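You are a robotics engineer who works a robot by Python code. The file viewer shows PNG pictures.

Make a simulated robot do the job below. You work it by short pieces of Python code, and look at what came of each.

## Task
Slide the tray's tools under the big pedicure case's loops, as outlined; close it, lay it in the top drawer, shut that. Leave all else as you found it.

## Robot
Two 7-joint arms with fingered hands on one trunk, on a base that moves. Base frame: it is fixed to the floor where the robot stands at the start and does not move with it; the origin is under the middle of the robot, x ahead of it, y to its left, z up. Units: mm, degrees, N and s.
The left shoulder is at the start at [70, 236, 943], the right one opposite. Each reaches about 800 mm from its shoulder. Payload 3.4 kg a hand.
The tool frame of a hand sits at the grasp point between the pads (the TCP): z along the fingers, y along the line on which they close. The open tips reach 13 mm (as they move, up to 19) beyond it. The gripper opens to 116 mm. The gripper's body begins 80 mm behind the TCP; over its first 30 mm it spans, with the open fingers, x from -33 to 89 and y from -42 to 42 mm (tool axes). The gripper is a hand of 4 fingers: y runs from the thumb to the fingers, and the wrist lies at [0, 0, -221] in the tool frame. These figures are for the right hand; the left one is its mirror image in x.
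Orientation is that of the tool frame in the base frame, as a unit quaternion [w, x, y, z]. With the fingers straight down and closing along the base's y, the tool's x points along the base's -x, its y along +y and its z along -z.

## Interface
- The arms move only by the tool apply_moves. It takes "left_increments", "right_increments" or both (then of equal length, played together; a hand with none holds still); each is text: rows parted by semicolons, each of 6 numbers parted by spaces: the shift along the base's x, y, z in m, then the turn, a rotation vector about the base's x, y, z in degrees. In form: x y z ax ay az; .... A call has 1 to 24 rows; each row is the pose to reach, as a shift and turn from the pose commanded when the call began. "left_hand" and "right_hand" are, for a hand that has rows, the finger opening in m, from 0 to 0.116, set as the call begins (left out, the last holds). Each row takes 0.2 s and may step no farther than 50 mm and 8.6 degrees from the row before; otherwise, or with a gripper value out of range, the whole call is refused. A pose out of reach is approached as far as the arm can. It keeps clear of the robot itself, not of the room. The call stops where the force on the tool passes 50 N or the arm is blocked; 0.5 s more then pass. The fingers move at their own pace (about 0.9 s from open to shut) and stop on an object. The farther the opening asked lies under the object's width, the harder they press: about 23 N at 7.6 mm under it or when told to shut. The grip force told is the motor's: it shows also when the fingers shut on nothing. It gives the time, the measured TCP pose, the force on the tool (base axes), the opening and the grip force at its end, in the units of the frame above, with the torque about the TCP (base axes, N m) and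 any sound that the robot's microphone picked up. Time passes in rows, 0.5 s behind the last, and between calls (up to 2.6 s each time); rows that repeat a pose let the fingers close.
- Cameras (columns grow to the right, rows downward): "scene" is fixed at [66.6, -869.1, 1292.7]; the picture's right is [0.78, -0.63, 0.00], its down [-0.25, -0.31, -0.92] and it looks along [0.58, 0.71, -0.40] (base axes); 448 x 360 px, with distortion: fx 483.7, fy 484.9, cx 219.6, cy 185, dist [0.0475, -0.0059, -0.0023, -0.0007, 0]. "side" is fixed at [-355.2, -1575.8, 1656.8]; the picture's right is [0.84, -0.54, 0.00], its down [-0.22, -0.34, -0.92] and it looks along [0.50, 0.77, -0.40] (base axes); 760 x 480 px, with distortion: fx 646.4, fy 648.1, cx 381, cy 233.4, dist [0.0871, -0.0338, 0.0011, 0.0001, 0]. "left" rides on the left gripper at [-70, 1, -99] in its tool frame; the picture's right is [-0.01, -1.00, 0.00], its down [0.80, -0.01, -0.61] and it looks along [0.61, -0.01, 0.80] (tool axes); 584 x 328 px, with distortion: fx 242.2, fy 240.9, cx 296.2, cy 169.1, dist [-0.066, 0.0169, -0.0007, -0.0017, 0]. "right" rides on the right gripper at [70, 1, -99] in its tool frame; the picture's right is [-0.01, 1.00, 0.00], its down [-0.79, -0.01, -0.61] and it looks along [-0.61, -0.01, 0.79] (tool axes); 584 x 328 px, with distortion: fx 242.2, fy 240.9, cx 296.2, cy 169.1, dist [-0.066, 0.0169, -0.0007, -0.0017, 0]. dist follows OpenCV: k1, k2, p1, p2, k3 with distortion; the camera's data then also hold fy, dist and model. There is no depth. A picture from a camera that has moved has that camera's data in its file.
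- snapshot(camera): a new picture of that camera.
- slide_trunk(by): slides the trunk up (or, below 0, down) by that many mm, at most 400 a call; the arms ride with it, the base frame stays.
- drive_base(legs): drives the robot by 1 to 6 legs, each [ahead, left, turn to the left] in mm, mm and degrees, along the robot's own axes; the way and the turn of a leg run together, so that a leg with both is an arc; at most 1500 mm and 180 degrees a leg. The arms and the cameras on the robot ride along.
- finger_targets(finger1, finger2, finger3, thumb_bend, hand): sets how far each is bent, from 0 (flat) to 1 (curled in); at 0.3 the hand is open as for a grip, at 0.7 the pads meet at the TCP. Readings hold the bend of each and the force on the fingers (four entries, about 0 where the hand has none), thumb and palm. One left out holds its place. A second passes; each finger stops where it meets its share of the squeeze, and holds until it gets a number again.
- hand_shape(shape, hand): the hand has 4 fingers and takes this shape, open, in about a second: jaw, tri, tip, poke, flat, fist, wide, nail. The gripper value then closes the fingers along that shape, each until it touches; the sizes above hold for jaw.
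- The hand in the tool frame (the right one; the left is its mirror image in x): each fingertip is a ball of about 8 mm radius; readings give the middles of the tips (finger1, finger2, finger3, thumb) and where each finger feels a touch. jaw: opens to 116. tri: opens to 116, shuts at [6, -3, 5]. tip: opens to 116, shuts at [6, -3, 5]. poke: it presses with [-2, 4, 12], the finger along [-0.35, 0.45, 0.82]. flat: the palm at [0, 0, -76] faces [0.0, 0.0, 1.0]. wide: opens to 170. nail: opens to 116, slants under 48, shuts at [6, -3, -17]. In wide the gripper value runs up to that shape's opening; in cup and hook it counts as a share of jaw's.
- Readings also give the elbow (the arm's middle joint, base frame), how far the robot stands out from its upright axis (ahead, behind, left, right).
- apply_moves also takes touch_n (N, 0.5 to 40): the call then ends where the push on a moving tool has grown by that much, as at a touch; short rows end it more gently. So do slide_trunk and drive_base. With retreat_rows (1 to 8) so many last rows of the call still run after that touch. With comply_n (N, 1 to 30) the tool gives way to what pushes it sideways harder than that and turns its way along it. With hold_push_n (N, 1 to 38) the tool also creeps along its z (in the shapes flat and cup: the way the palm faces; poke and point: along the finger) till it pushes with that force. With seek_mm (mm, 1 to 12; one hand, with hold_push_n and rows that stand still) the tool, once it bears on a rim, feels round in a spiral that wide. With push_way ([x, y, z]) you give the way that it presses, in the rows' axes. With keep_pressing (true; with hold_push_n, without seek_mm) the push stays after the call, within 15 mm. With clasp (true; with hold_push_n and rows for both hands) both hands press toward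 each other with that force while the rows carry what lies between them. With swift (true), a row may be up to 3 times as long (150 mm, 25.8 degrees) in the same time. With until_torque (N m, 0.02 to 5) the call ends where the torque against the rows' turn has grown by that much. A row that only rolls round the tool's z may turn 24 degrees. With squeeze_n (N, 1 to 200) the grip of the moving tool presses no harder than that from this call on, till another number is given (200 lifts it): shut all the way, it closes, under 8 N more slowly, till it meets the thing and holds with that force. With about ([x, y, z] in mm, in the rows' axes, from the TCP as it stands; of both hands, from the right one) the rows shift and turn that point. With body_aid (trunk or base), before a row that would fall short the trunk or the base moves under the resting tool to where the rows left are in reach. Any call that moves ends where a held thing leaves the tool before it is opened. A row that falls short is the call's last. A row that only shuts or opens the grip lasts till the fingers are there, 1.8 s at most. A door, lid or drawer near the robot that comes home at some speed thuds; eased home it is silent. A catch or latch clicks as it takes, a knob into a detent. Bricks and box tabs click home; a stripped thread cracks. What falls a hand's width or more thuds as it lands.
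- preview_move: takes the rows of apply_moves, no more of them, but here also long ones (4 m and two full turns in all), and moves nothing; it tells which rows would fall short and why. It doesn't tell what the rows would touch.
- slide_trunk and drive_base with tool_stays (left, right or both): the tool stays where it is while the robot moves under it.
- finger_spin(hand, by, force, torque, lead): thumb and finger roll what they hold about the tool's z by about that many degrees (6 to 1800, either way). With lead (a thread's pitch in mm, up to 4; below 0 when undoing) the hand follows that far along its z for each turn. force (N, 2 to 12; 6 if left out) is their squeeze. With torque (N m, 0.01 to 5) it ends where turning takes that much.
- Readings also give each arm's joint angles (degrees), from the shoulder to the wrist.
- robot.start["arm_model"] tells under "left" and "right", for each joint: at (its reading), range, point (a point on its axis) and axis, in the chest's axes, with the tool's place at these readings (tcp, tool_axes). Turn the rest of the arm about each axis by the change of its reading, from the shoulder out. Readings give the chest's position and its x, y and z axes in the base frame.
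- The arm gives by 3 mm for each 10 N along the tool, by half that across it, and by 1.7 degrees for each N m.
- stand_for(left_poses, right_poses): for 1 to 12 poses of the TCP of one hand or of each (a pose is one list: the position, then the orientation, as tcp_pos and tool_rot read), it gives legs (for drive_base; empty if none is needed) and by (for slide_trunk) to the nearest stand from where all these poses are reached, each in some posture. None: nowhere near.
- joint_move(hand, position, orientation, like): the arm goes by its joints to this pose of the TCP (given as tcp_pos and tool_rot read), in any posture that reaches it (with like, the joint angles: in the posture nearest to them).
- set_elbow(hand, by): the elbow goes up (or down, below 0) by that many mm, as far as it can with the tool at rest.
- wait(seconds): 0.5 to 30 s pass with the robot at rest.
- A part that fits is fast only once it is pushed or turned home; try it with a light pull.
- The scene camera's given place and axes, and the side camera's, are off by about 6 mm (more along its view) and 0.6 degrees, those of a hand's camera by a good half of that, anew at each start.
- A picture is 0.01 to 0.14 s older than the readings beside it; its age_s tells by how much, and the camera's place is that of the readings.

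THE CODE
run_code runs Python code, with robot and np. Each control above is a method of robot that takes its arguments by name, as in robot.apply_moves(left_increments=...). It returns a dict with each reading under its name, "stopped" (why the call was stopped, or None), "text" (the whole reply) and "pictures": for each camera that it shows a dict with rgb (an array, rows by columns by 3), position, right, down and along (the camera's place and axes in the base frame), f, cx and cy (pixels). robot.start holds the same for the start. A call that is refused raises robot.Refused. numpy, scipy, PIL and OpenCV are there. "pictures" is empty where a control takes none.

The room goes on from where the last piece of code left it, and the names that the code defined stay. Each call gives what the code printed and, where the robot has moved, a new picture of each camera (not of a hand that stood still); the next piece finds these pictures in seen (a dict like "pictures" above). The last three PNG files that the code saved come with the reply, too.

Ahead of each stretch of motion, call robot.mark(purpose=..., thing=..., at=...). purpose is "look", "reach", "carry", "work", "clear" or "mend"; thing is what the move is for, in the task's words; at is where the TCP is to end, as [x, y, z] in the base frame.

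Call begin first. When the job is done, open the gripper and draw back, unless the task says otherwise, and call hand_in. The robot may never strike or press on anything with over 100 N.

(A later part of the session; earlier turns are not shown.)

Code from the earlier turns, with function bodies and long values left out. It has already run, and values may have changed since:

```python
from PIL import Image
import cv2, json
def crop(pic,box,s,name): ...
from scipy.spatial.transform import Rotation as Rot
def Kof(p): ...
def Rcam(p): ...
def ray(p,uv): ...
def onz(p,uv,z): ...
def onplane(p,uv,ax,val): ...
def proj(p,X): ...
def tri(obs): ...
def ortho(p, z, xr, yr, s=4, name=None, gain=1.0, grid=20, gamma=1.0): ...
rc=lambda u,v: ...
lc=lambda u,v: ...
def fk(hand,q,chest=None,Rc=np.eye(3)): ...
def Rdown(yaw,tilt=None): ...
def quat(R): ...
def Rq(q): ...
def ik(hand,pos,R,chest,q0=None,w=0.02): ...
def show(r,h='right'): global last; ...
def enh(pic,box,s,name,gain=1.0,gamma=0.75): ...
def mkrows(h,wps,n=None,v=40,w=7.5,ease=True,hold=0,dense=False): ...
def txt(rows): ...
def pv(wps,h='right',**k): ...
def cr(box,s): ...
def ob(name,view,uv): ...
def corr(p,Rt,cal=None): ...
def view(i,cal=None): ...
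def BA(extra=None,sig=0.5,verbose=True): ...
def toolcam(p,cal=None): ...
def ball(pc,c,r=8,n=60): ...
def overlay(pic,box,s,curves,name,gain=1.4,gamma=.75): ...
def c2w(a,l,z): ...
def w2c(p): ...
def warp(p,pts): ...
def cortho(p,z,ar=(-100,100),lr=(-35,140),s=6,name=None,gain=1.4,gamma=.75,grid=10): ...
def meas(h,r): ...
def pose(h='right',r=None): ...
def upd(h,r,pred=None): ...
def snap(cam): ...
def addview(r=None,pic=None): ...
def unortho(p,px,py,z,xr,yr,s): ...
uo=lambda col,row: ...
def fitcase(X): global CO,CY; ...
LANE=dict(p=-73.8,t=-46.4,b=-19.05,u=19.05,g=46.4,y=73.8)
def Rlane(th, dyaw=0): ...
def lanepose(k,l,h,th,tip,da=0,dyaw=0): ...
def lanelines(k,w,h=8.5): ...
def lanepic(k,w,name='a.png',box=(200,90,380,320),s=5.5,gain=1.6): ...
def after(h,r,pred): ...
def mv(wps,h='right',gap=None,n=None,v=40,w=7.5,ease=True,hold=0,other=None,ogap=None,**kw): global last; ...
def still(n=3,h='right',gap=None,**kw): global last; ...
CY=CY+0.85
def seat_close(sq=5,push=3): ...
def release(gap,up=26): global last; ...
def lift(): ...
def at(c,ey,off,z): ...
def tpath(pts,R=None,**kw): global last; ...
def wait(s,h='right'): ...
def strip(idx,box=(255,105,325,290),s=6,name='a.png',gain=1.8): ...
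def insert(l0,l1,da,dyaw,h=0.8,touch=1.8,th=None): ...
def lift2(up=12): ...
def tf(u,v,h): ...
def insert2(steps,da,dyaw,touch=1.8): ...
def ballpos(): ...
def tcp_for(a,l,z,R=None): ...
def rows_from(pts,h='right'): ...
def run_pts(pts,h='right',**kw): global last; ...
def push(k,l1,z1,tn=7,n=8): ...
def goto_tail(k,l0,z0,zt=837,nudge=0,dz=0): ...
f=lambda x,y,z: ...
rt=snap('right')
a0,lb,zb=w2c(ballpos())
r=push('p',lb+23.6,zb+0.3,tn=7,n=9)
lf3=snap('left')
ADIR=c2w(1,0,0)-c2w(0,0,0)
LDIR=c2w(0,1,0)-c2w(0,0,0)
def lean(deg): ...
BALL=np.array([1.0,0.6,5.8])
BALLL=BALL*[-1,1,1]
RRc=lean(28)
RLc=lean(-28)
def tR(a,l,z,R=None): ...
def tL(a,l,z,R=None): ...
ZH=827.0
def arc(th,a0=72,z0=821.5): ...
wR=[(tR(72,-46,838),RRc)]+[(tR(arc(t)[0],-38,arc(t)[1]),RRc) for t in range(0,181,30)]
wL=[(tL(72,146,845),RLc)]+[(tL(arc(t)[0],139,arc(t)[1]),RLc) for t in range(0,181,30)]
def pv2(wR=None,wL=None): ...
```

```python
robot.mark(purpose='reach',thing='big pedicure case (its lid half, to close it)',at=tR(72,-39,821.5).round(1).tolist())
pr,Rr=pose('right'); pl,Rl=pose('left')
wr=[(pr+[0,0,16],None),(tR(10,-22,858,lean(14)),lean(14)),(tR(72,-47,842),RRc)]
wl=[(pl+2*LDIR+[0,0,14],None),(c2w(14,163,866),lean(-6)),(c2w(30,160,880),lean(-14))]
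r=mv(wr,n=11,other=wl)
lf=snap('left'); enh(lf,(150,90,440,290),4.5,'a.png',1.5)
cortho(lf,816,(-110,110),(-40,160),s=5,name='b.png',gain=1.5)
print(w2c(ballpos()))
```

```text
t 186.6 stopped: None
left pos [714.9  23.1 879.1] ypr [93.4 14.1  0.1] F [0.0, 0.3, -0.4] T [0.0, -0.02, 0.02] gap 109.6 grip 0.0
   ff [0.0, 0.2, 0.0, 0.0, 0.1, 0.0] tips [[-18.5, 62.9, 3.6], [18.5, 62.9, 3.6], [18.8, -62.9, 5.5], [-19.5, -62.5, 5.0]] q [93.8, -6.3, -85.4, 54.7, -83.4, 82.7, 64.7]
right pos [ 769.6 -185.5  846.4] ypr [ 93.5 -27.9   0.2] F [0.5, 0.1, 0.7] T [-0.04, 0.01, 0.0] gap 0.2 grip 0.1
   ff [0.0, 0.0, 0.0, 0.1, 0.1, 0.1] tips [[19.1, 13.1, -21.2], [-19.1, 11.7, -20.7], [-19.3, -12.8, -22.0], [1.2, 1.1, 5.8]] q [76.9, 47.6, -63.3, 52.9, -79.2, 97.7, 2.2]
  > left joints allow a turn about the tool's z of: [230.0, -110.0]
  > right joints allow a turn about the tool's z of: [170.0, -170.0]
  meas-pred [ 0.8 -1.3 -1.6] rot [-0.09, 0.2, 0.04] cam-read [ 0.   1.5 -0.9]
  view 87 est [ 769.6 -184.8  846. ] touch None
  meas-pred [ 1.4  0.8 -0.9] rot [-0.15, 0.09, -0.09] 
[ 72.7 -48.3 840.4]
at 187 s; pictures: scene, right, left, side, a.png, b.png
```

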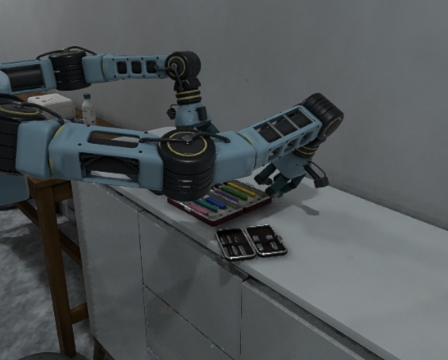

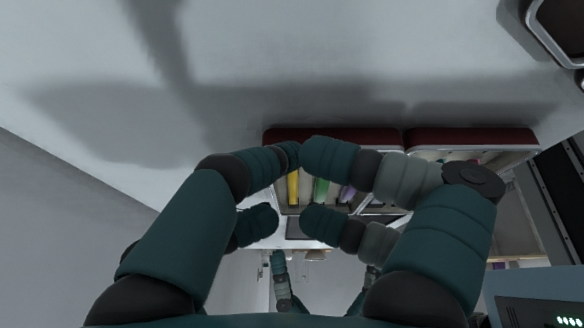

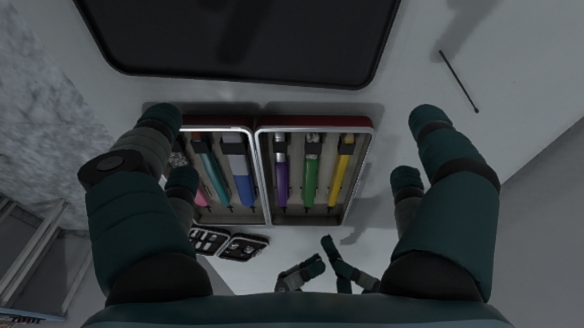

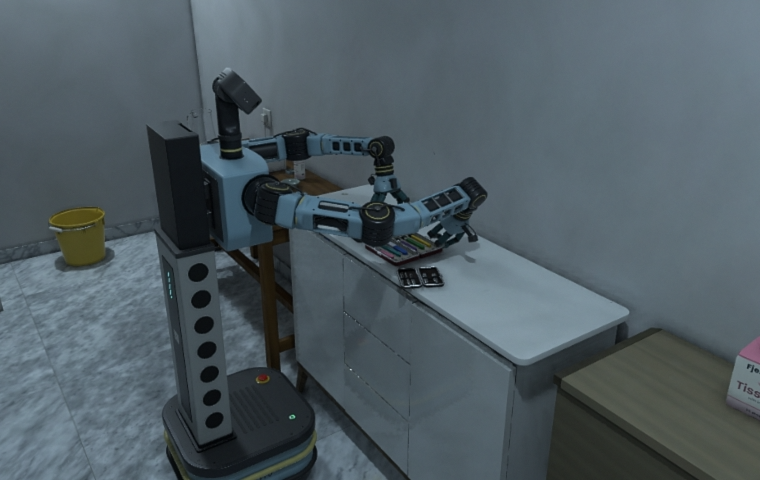

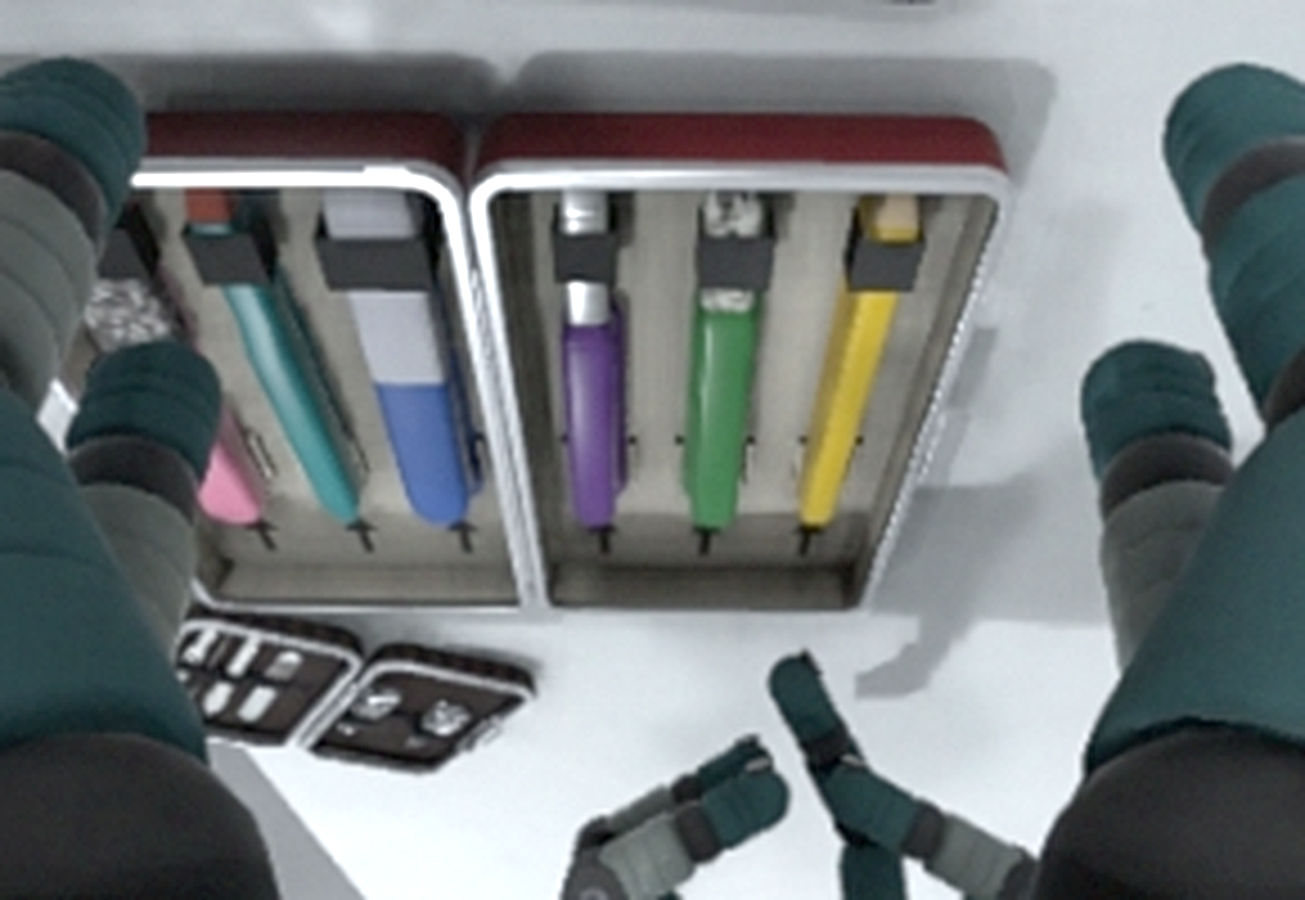

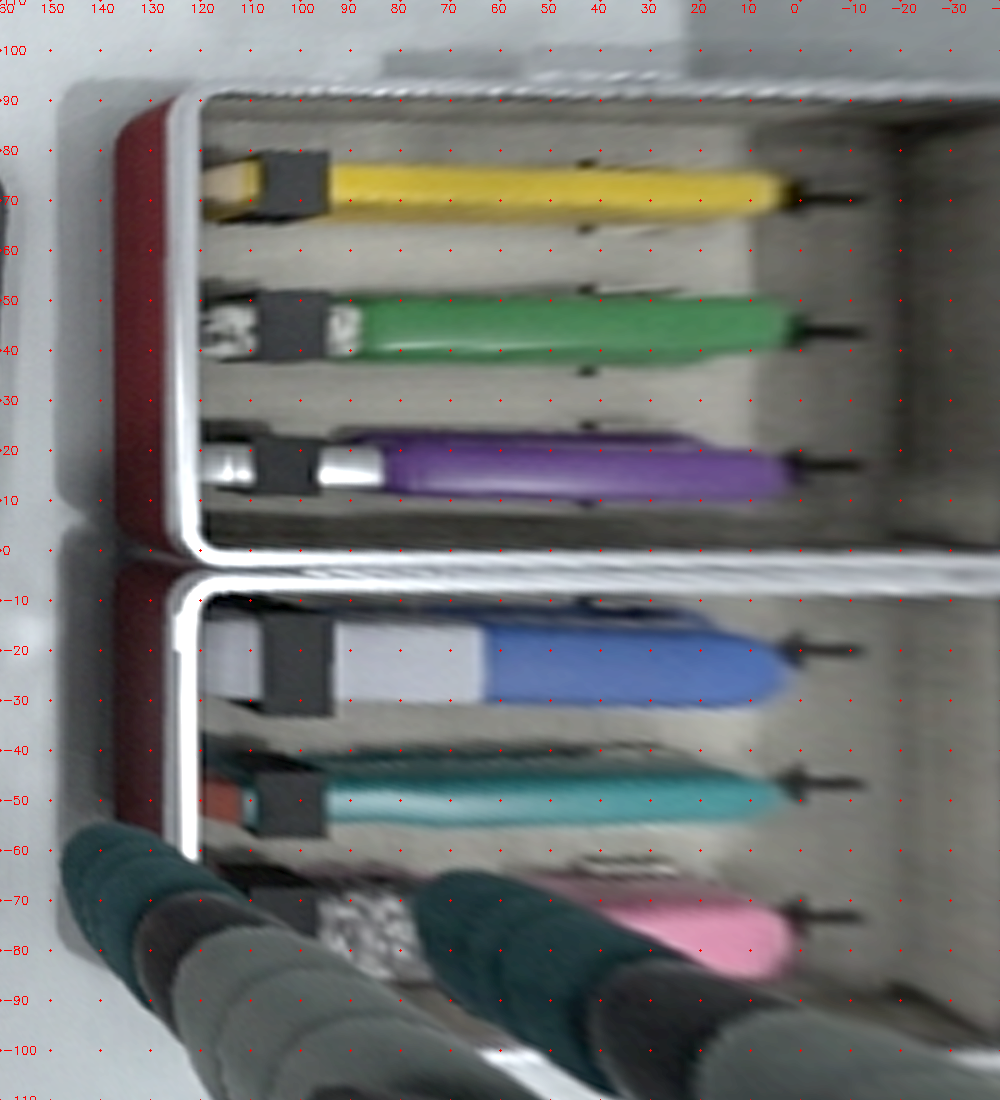

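```python
r=robot.hand_shape(shape='poke',hand='left'); show(r,'left')
print(w2c(pose('left')[0]))
p=view(-1)
for z in (810,818,826.5):
    print(z,[proj(p,c2w(a,l,z)).round(1) for a,l in ((72,-30),(72,-27),(20,-30),(20,-27))])
enh(p,(240,110,460,200),6,'a.png',1.8)
```

```text
t 188.2 stopped: None
left pos [714.7  23.3 879.5] ypr [93.4 14.1  0.1] F [0.0, -0.3, 0.2] T [0.01, -0.01, -0.03] gap 0.2 grip 0.1
   ff [0.0, 0.0, 0.0, 0.1, 0.0, 0.1] tips [[-19.0, 11.7, -18.5], [18.5, 11.8, -17.1], [19.2, -12.7, -18.8], [-2.9, 2.7, 7.2]] q [93.8, -6.2, -85.3, 54.9, -83.4, 82.7, 64.8]
[ 31.5 160.7 879.1]
810 [array([[292.1, 129.2]]), array([[292.2, 131.8]]), array([[372.2, 128.5]]), array([[371. , 131.1]])]
818 [array([[292. , 139.7]]), array([[292.2, 142.2]]), array([[374.1, 139. ]]), array([[372.8, 141.4]])]
826.5 [array([[292. , 151.4]]), array([[292.2, 153.8]]), array([[376. , 150.6]]), array([[374.7, 152.9]])]
at 188 s; pictures: scene, left, side, a.png
```

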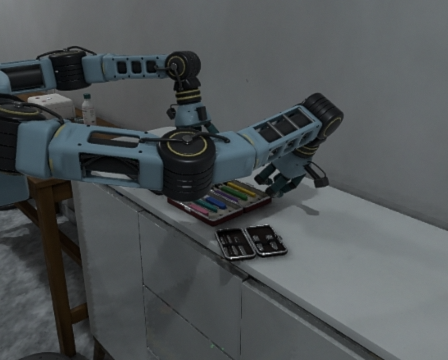

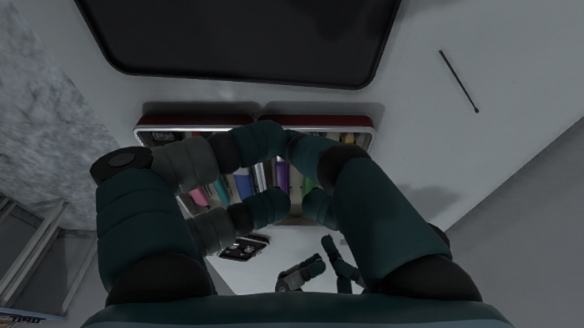

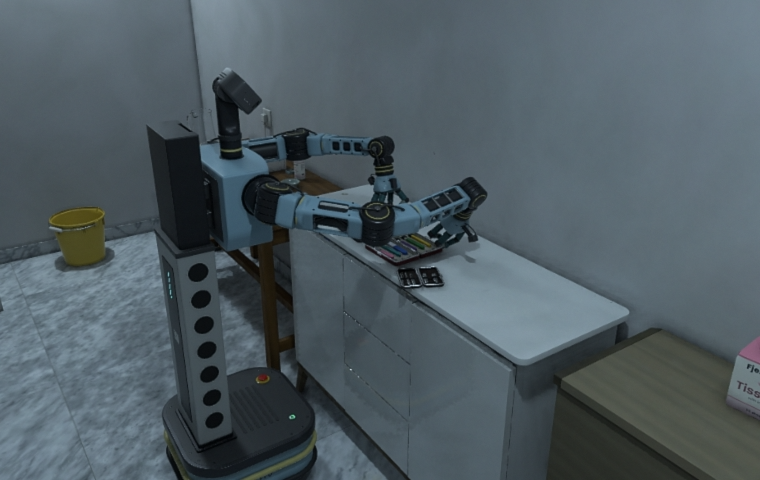

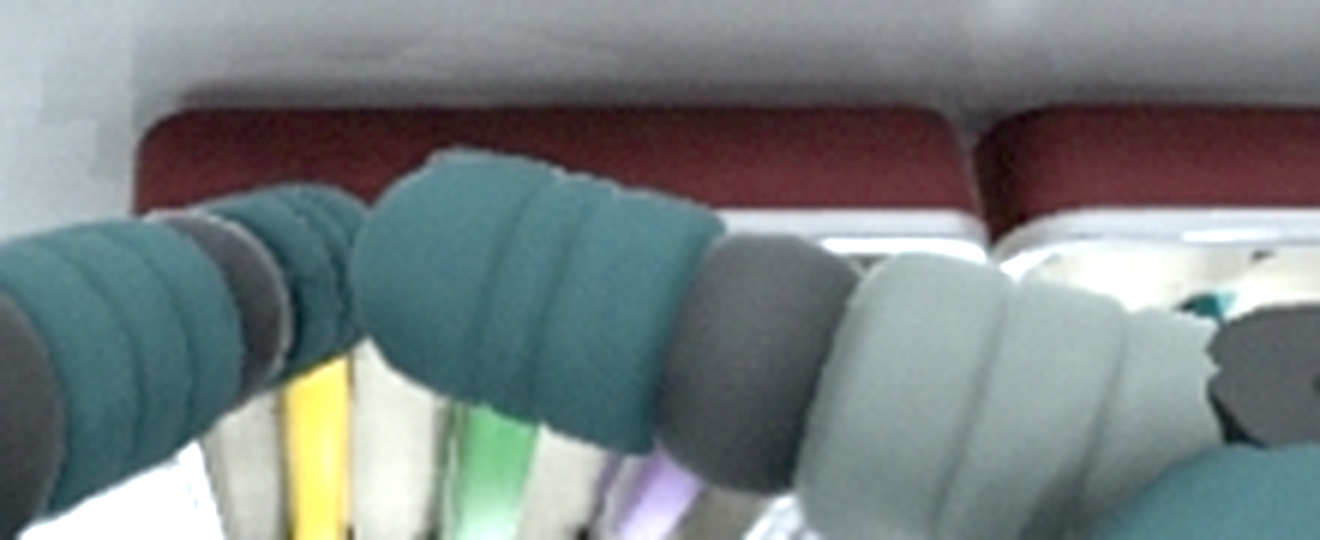

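```python
BALLL=np.array([-1.8,1.5,6.3])
def ballL(): t,R=pose('left'); return t+R@BALLL
wr=[(tR(72,-44,832),RRc),(tR(72,-41.5,821),RRc)]
wl=[(tL(62,148,848,lean(-24)),lean(-24)),(tL(72,143.5,830),RLc),(tL(72,143,821),RLc)]
r=mv(wr,n=10,other=wl)
print(w2c(ballpos()),w2c(ballL()))
lf=snap('left'); enh(lf,(150,60,440,260),4.5,'a.png',1.7)
rt=snap('right'); enh(rt,(150,60,440,260),4.5,'b.png',1.7)
```

```text
t 190.9 stopped: None
left pos [758.2   8.6 828.9] ypr [93.4 28.1 -0.4] F [-1.0, 3.6, 1.6] T [0.05, -0.03, 0.0] gap 0.2 grip 0.1
   ff [0.0, 0.2, 0.1, 0.0, 4.0, 0.0] tips [[-19.0, 12.9, -20.9], [19.0, 12.3, -20.4], [18.8, -12.1, -20.9], [-1.7, 1.7, 5.0]] q [84.2, -4.8, -82.9, 47.9, -83.3, 68.5, 52.9]
right pos [ 768.1 -177.   826.5] ypr [ 93.5 -27.8   0.1] F [0.8, -3.6, 0.6] T [0.0, -0.04, -0.03] gap 0.2 grip 0.1
   ff [0.0, 0.1, 0.0, 0.0, 3.3, 0.1] tips [[19.1, 13.1, -21.2], [-19.1, 11.7, -20.7], [-19.3, -12.8, -22.0], [1.7, 1.1, 6.2]] q [74.4, 47.8, -63.6, 54.7, -79.2, 94.9, 2.6]
  > left joints allow a turn about the tool's z of: [220.0, -120.0]
  > right joints allow a turn about the tool's z of: [170.0, -170.0]
  meas-pred [-0.1  0.5  0.6] rot [-0.24, 0.03, 0.01] cam-read [ 0.5 -1.   1.3]
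  view 88 est [ 768.4 -177.7  826.9] touch [None, None, None, [-6.0, -2.2, 13.5]]
  meas-pred [ 0.4 -0.8  1.5] rot [-0.06, -0.36, 0.08] 
[ 72.  -41.2 821.3] [ 72.2 142.5 821.9]
at 191 s; pictures: scene, right, left, side, a.png, b.png
```

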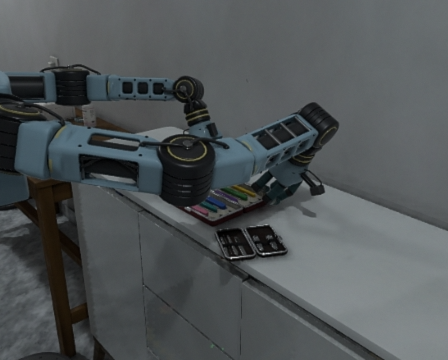

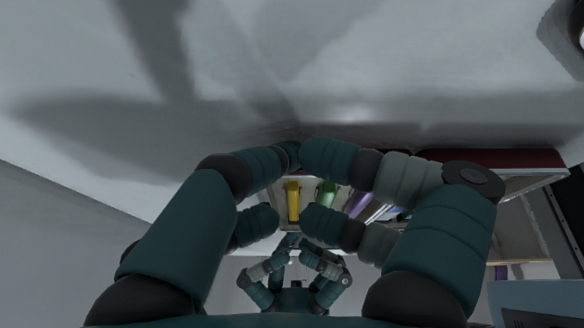

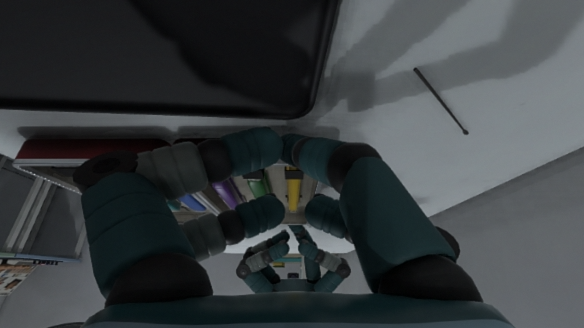

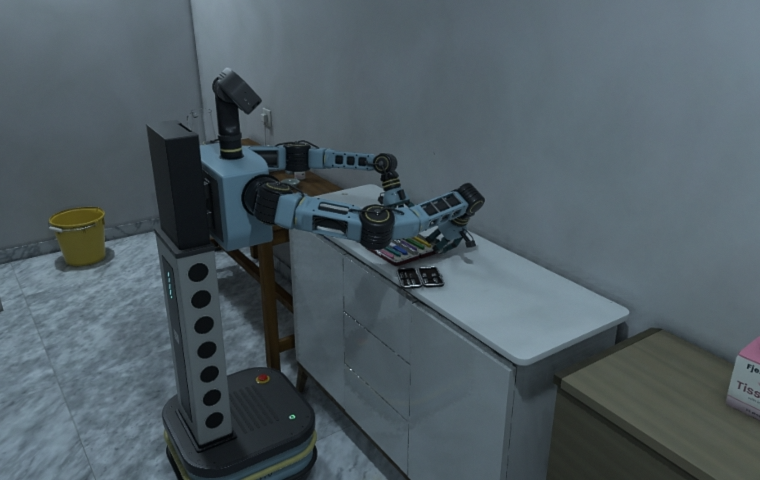

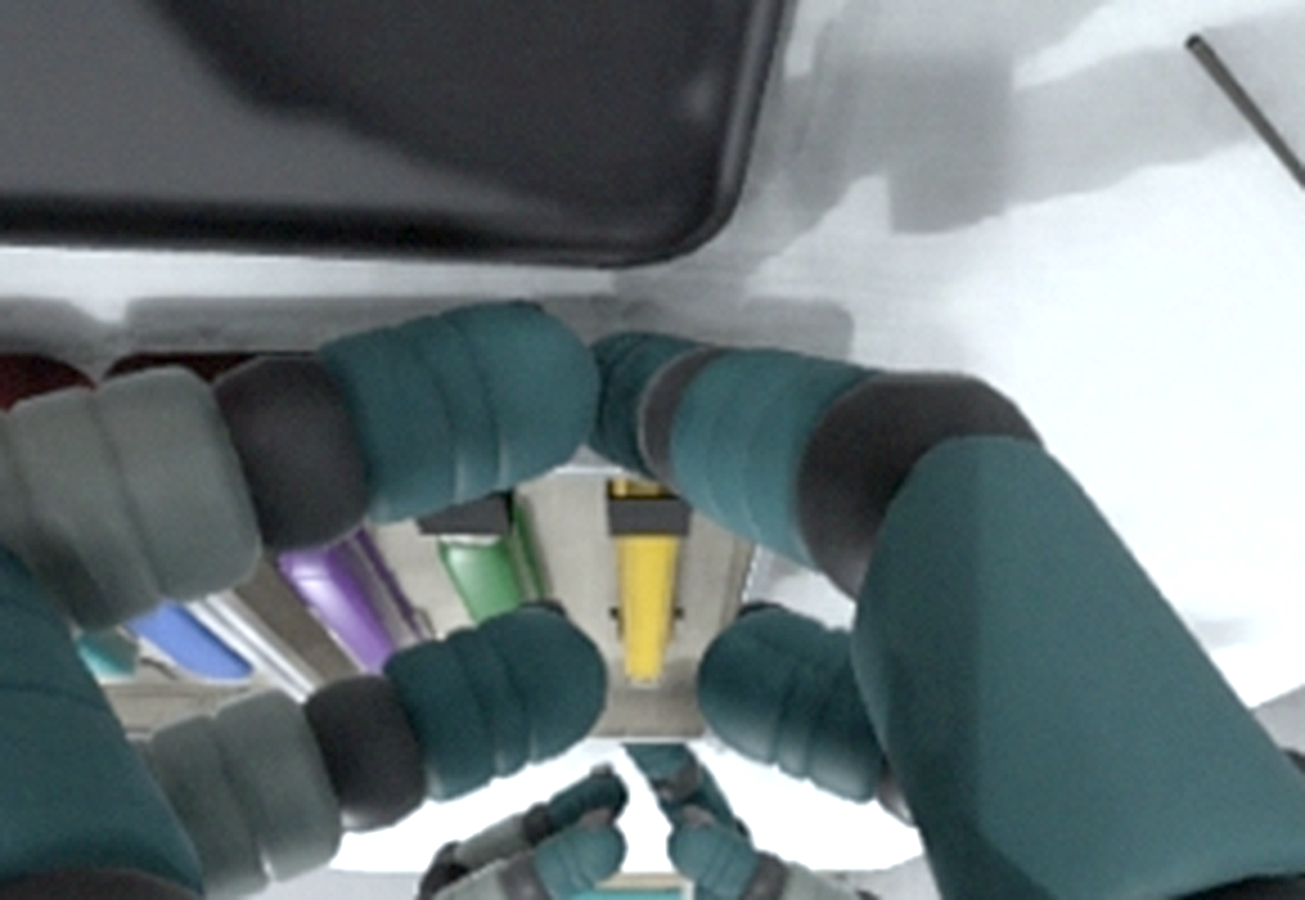

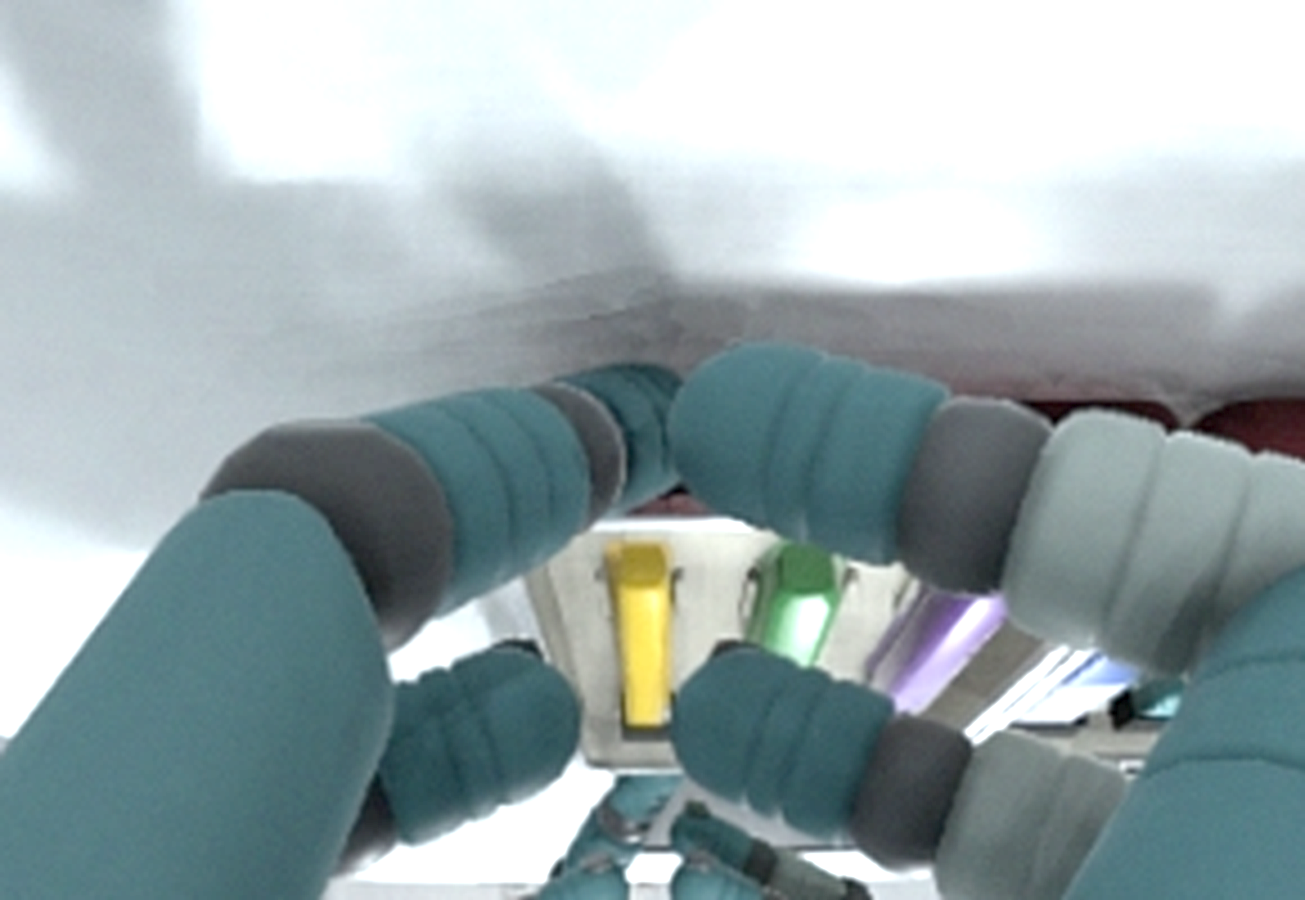

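```python
A0,Z0=75.2,818.4
def arcw(th): a,z=arc(th,A0,Z0); return c2w(a,0,z)
def swing(t0,t1,n,F=6,easein=True,easeout=True,extra=None,**kw):
    global last
    vel=np.ones(n)
    if easein: vel[0]=.5; vel[1]=.85
    if easeout: vel[-1]=.35; vel[-2]=.6; vel[-3]=.85
    u=np.cumsum(vel)/vel.sum()
    rows=[np.r_[(arcw(t0+(t1-t0)*x)-arcw(t0)+(0 if extra is None else np.array(extra)*x))/1000,0,0,0] for x in u]
    pr,Rr=pose('right'); pl,Rl=pose('left')
    r=robot.apply_moves(left_increments=txt(rows),right_increments=txt(rows),clasp=True,hold_push_n=F,about=((pl-pr)/2).round(1).tolist(),**kw); last=r
    show(r,'both'); after('right',r,(pr+rows[-1][:3]*1000,Rr)); after('left',r,(pl+rows[-1][:3]*1000,Rl))
    print('balls',w2c(ballpos()),w2c(ballL()),r.get('left_touch')); return r
robot.mark(purpose='work',thing='big pedicure case (close it)',at=(pose('right')[0]+arcw(178)-arcw(0)).round(1).tolist())
r=swing(0,40,8,easeout=False)
sc=snap('scene'); enh(sc,(150,130,330,260),7,'a.png',1.4)
rt=snap('right'); enh(rt,(200,40,584,300),3.4,'b.png',1.7)
```

```text
t 193.2 stopped: None
left pos [747.2   7.7 877.7] ypr [93.7 27.9 -0. ] F [-0.3, 7.0, -1.4] T [0.09, 0.0, 0.02] gap 0.2 grip 0.0
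   ff [0.0, 0.1, 0.1, 0.0, 8.0, 0.0] tips [[-19.0, 12.9, -20.9], [19.0, 12.3, -20.4], [18.8, -12.1, -20.9], [-1.7, 1.0, 5.2]] q [88.9, -3.0, -81.0, 52.6, -81.9, 72.5, 57.5]
right pos [ 756.2 -178.5  876.6] ypr [ 93.3 -27.8   0.3] F [0.6, -8.0, 0.2] T [-0.09, 0.02, -0.02] gap 0.2 grip 0.1
   ff [0.0, 0.0, 0.0, 0.1, 8.1, 0.0] tips [[19.1, 13.1, -21.2], [-19.1, 11.7, -20.7], [-19.3, -12.8, -22.0], [0.7, 1.3, 7.0]] q [78.2, 50.9, -62.1, 60.1, -78.0, 99.8, 7.6]
  > left joints allow a turn about the tool's z of: [230.0, -110.0]
  > right joints allow a turn about the tool's z of: [160.0, -180.0]
  meas-pred [ 0.  -0.   0.2] rot [-0.1, 0.21, -0.12] cam-read [0.4 0.  1.8]
  view 89 est [ 756.4 -178.5  877.4] touch [None, None, None, [-6.2, -1.9, 13.1]]
  meas-pred [ 1.2 -0.5 -1. ] rot [0.12, 0.22, 0.11] 
balls [ 59.9 -41.2 871.8] [ 60.8 142.2 871.7] [None, None, None, [5.3, -0.6, 12.4]]
at 193 s; pictures: scene, right, left, side, a.png, b.png
```

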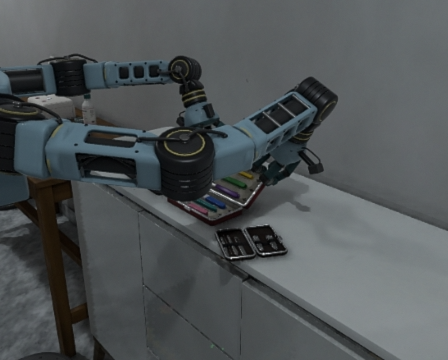

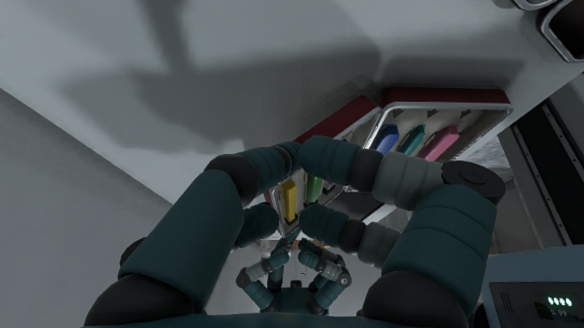

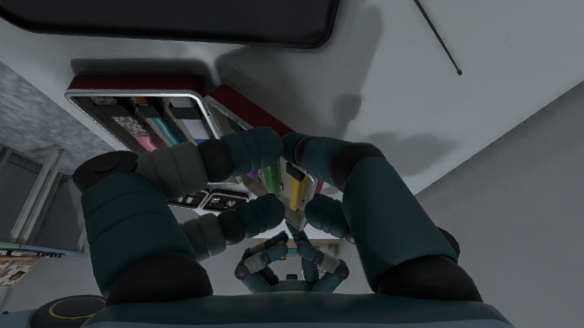

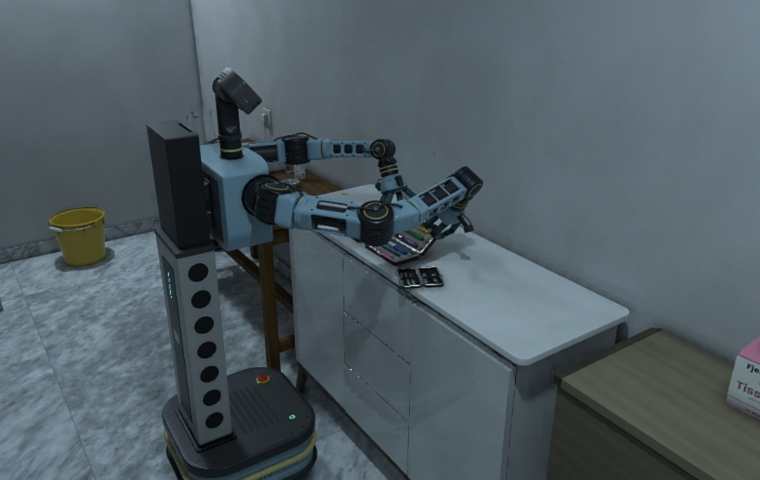

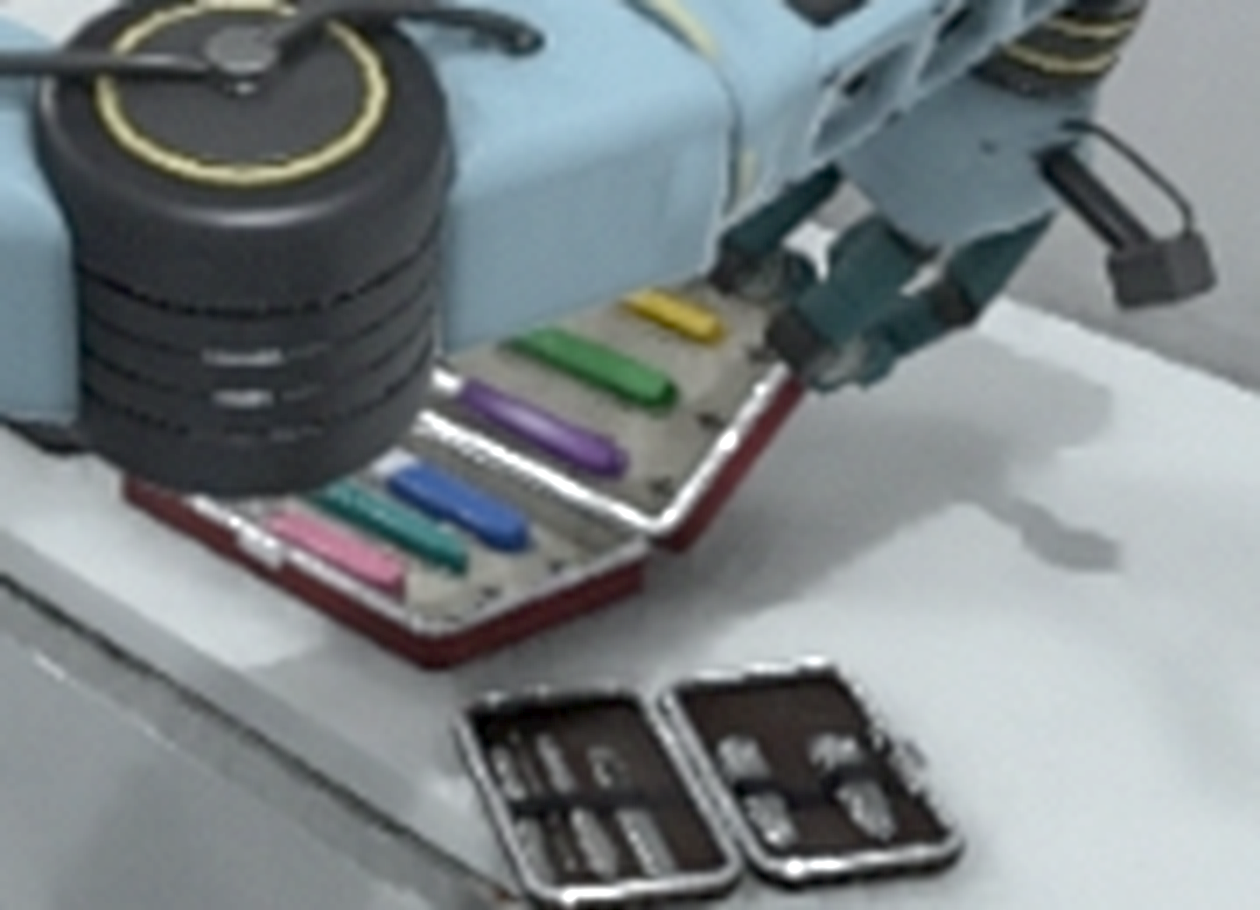

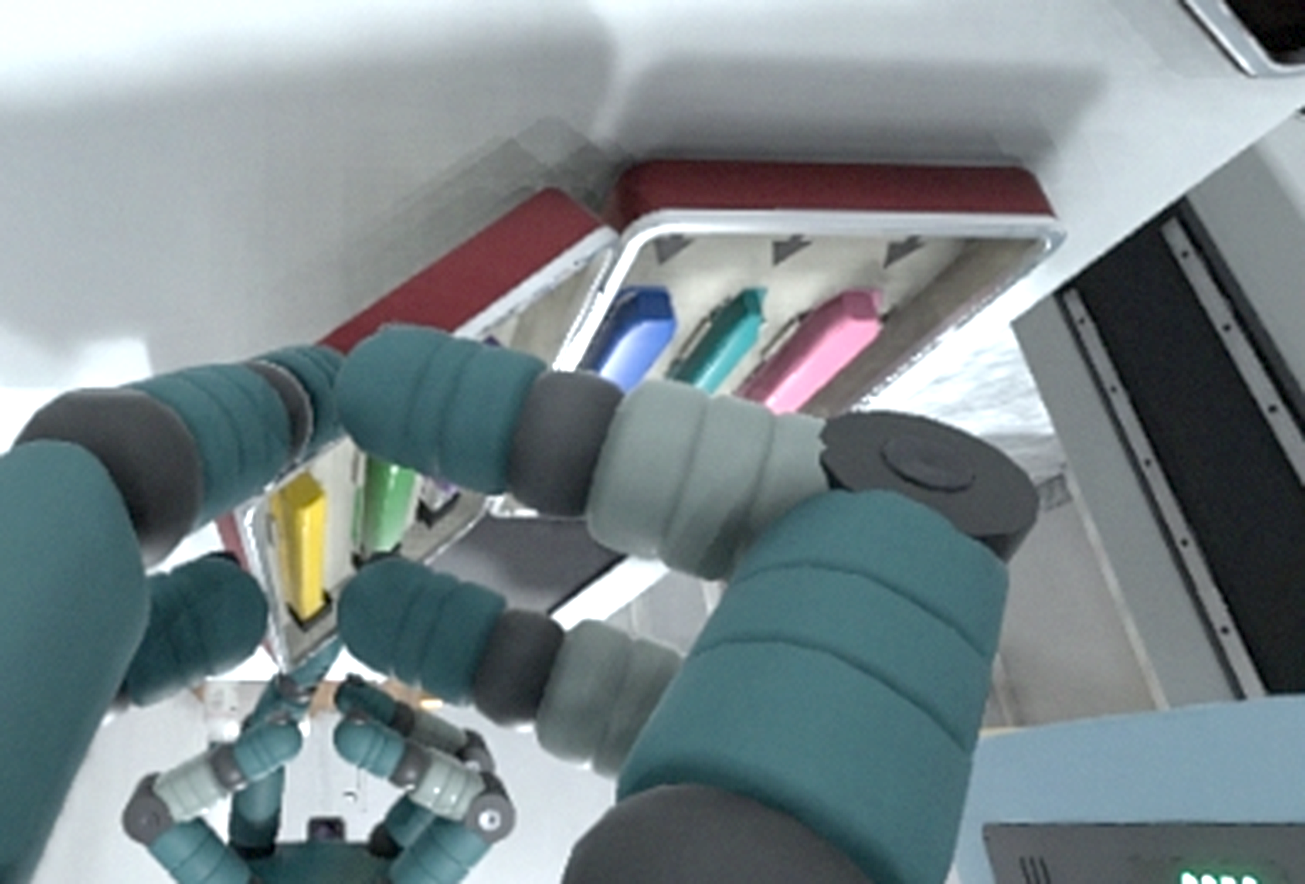

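```python
def drawcase(p,th,box,s,name,gain=1.6,da=0,dl=0):
    im=Image.fromarray(p['rgb']).crop(box); im=np.array(im.resize((int(im.width*s),int(im.height*s)),Image.LANCZOS))/255.
    im=(np.clip(im**.75*gain,0,1)*255).astype(np.uint8).copy()
    def L(P,col):
        P=np.concatenate([np.linspace(P[i],P[i+1],12) for i in range(len(P)-1)])
        uv=(proj(p,P)+0.5-np.array(box[:2]))*s
        cv2.polylines(im,[uv.round().astype(np.int32)],False,col,1,cv2.LINE_AA)
    for l in (-30.5+dl,132+dl):
        L([c2w(a+da,l,z) for a,z in ((0,810),(-91,810),(-91,ZH),(0,ZH),(0,810))],(0,255,0))
        L([c2w(arc(th,a,z)[0]+da,l,arc(th,a,z)[1]) for a,z in ((0,810),(91,810),(91,ZH),(0,ZH),(0,810))],(255,255,0))
    Image.fromarray(im).save(name)
drawcase(view(-1),40,(250,60,540,240),4.5,'a.png')
lf=snap('left'); drawcase(lf,40,(50,50,340,230),4.5,'b.png',1.9)
```

```text
at 193 s; pictures: a.png, b.png
```

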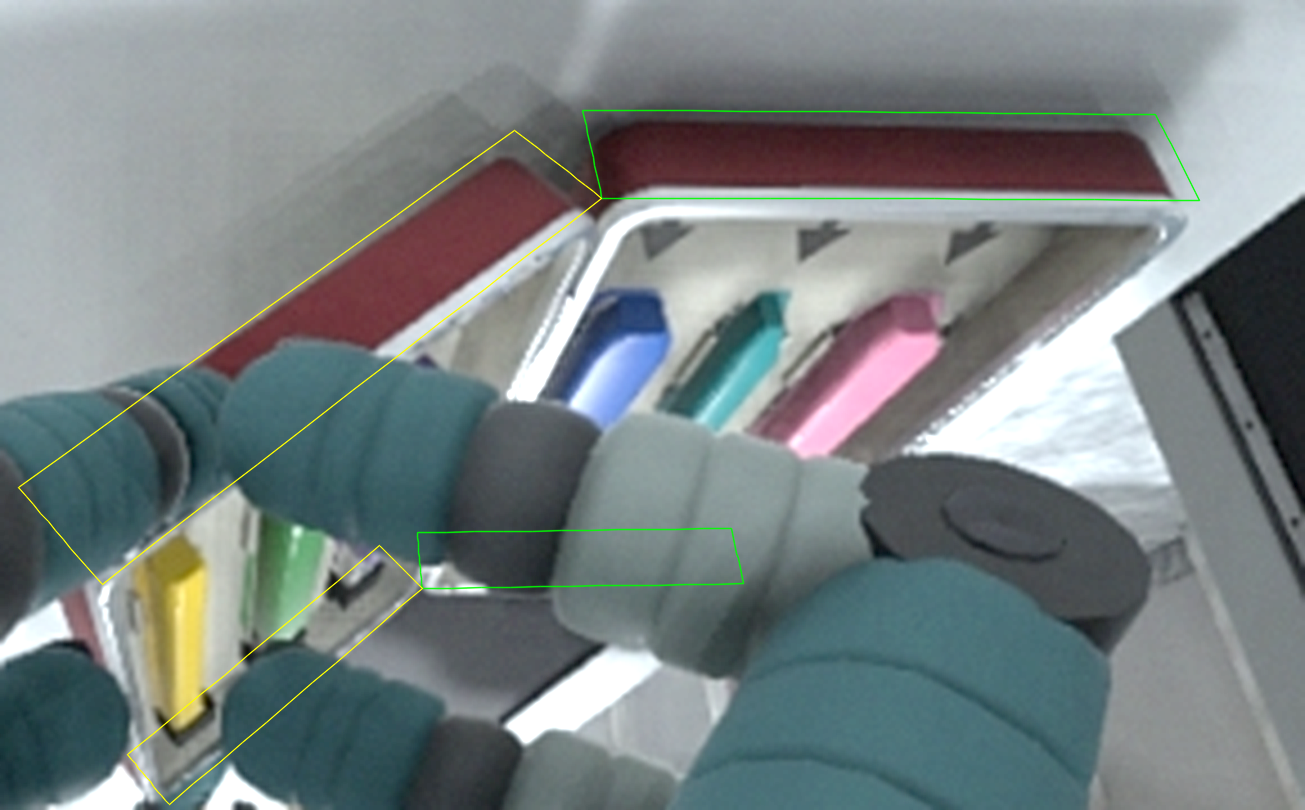

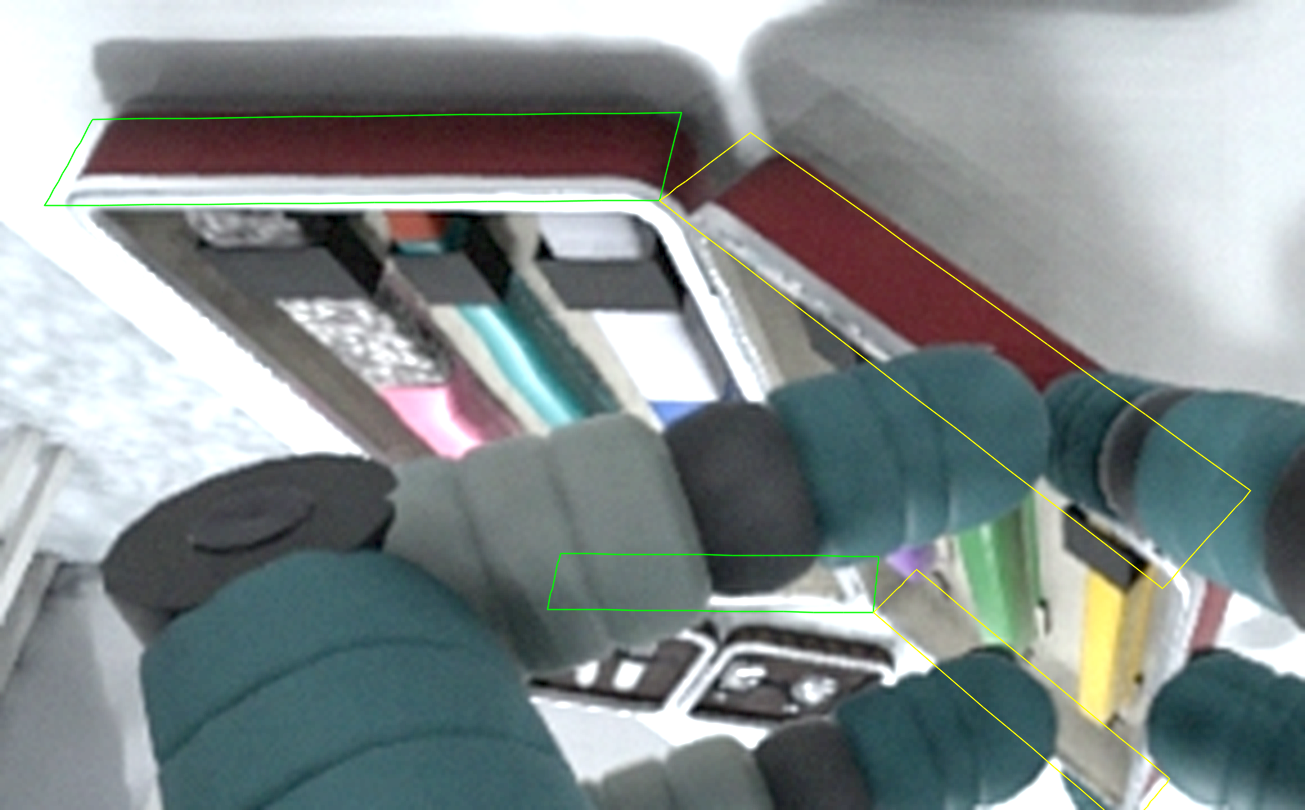

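```python
r=swing(40,140,17,F=6,easein=False,easeout=False)
sc=snap('scene'); enh(sc,(150,130,330,260),7,'a.png',1.4)
drawcase(view(-1),140,(170,40,460,260),4.5,'b.png',1.8)
lf=snap('left'); drawcase(lf,140,(130,40,420,260),4.5,'c.png',1.9)
```

```text
t 197.3 stopped: None
left pos [630.6   0.5 891. ] ypr [93.6 27.8 -0.1] F [-0.6, 4.7, -1.0] T [0.06, -0.01, 0.03] gap 0.2 grip 0.1
   ff [0.0, 0.0, 0.1, 0.0, 5.3, 0.0] tips [[-19.0, 12.9, -20.9], [19.0, 12.3, -20.4], [18.8, -12.1, -20.9], [-0.7, -0.2, 6.2]] q [90.8, 8.1, -83.3, 88.7, -86.8, 69.0, 84.1]
right pos [ 642.  -184.8  891.8] ypr [ 93.4 -27.7   0.2] F [-0.5, -5.5, -0.5] T [-0.05, 0.01, -0.03] gap 0.2 grip 0.1
   ff [0.1, 0.0, 0.0, 0.0, 5.9, 0.0] tips [[19.1, 13.1, -21.2], [-19.1, 11.7, -20.7], [-19.3, -12.8, -22.0], [0.3, -1.2, 5.3]] q [68.7, 77.3, -57.9, 96.1, -66.6, 94.1, 17.4]
  > left joints allow a turn about the tool's z of: [250.0, -90.0]
  > right joints allow a turn about the tool's z of: [150.0, -190.0]
  meas-pred [0.6 0.6 1. ] rot [-0.14, -0.02, 0.01] cam-read [-0.1 -0.2 -0.4]
  view 90 est [ 641.7 -185.1  891.2] touch [None, None, None, [-6.1, -3.1, 11.4]]
  meas-pred [-1.1 -0.3 -0.3] rot [0.13, 0.01, 0.07] 
balls [-55.  -40.9 885.6] [-55.1 142.  884.7] [None, None, None, [6.2, -2.6, 13.2]]
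at 197 s; pictures: scene, right, left, side, a.png, b.png, c.png
```

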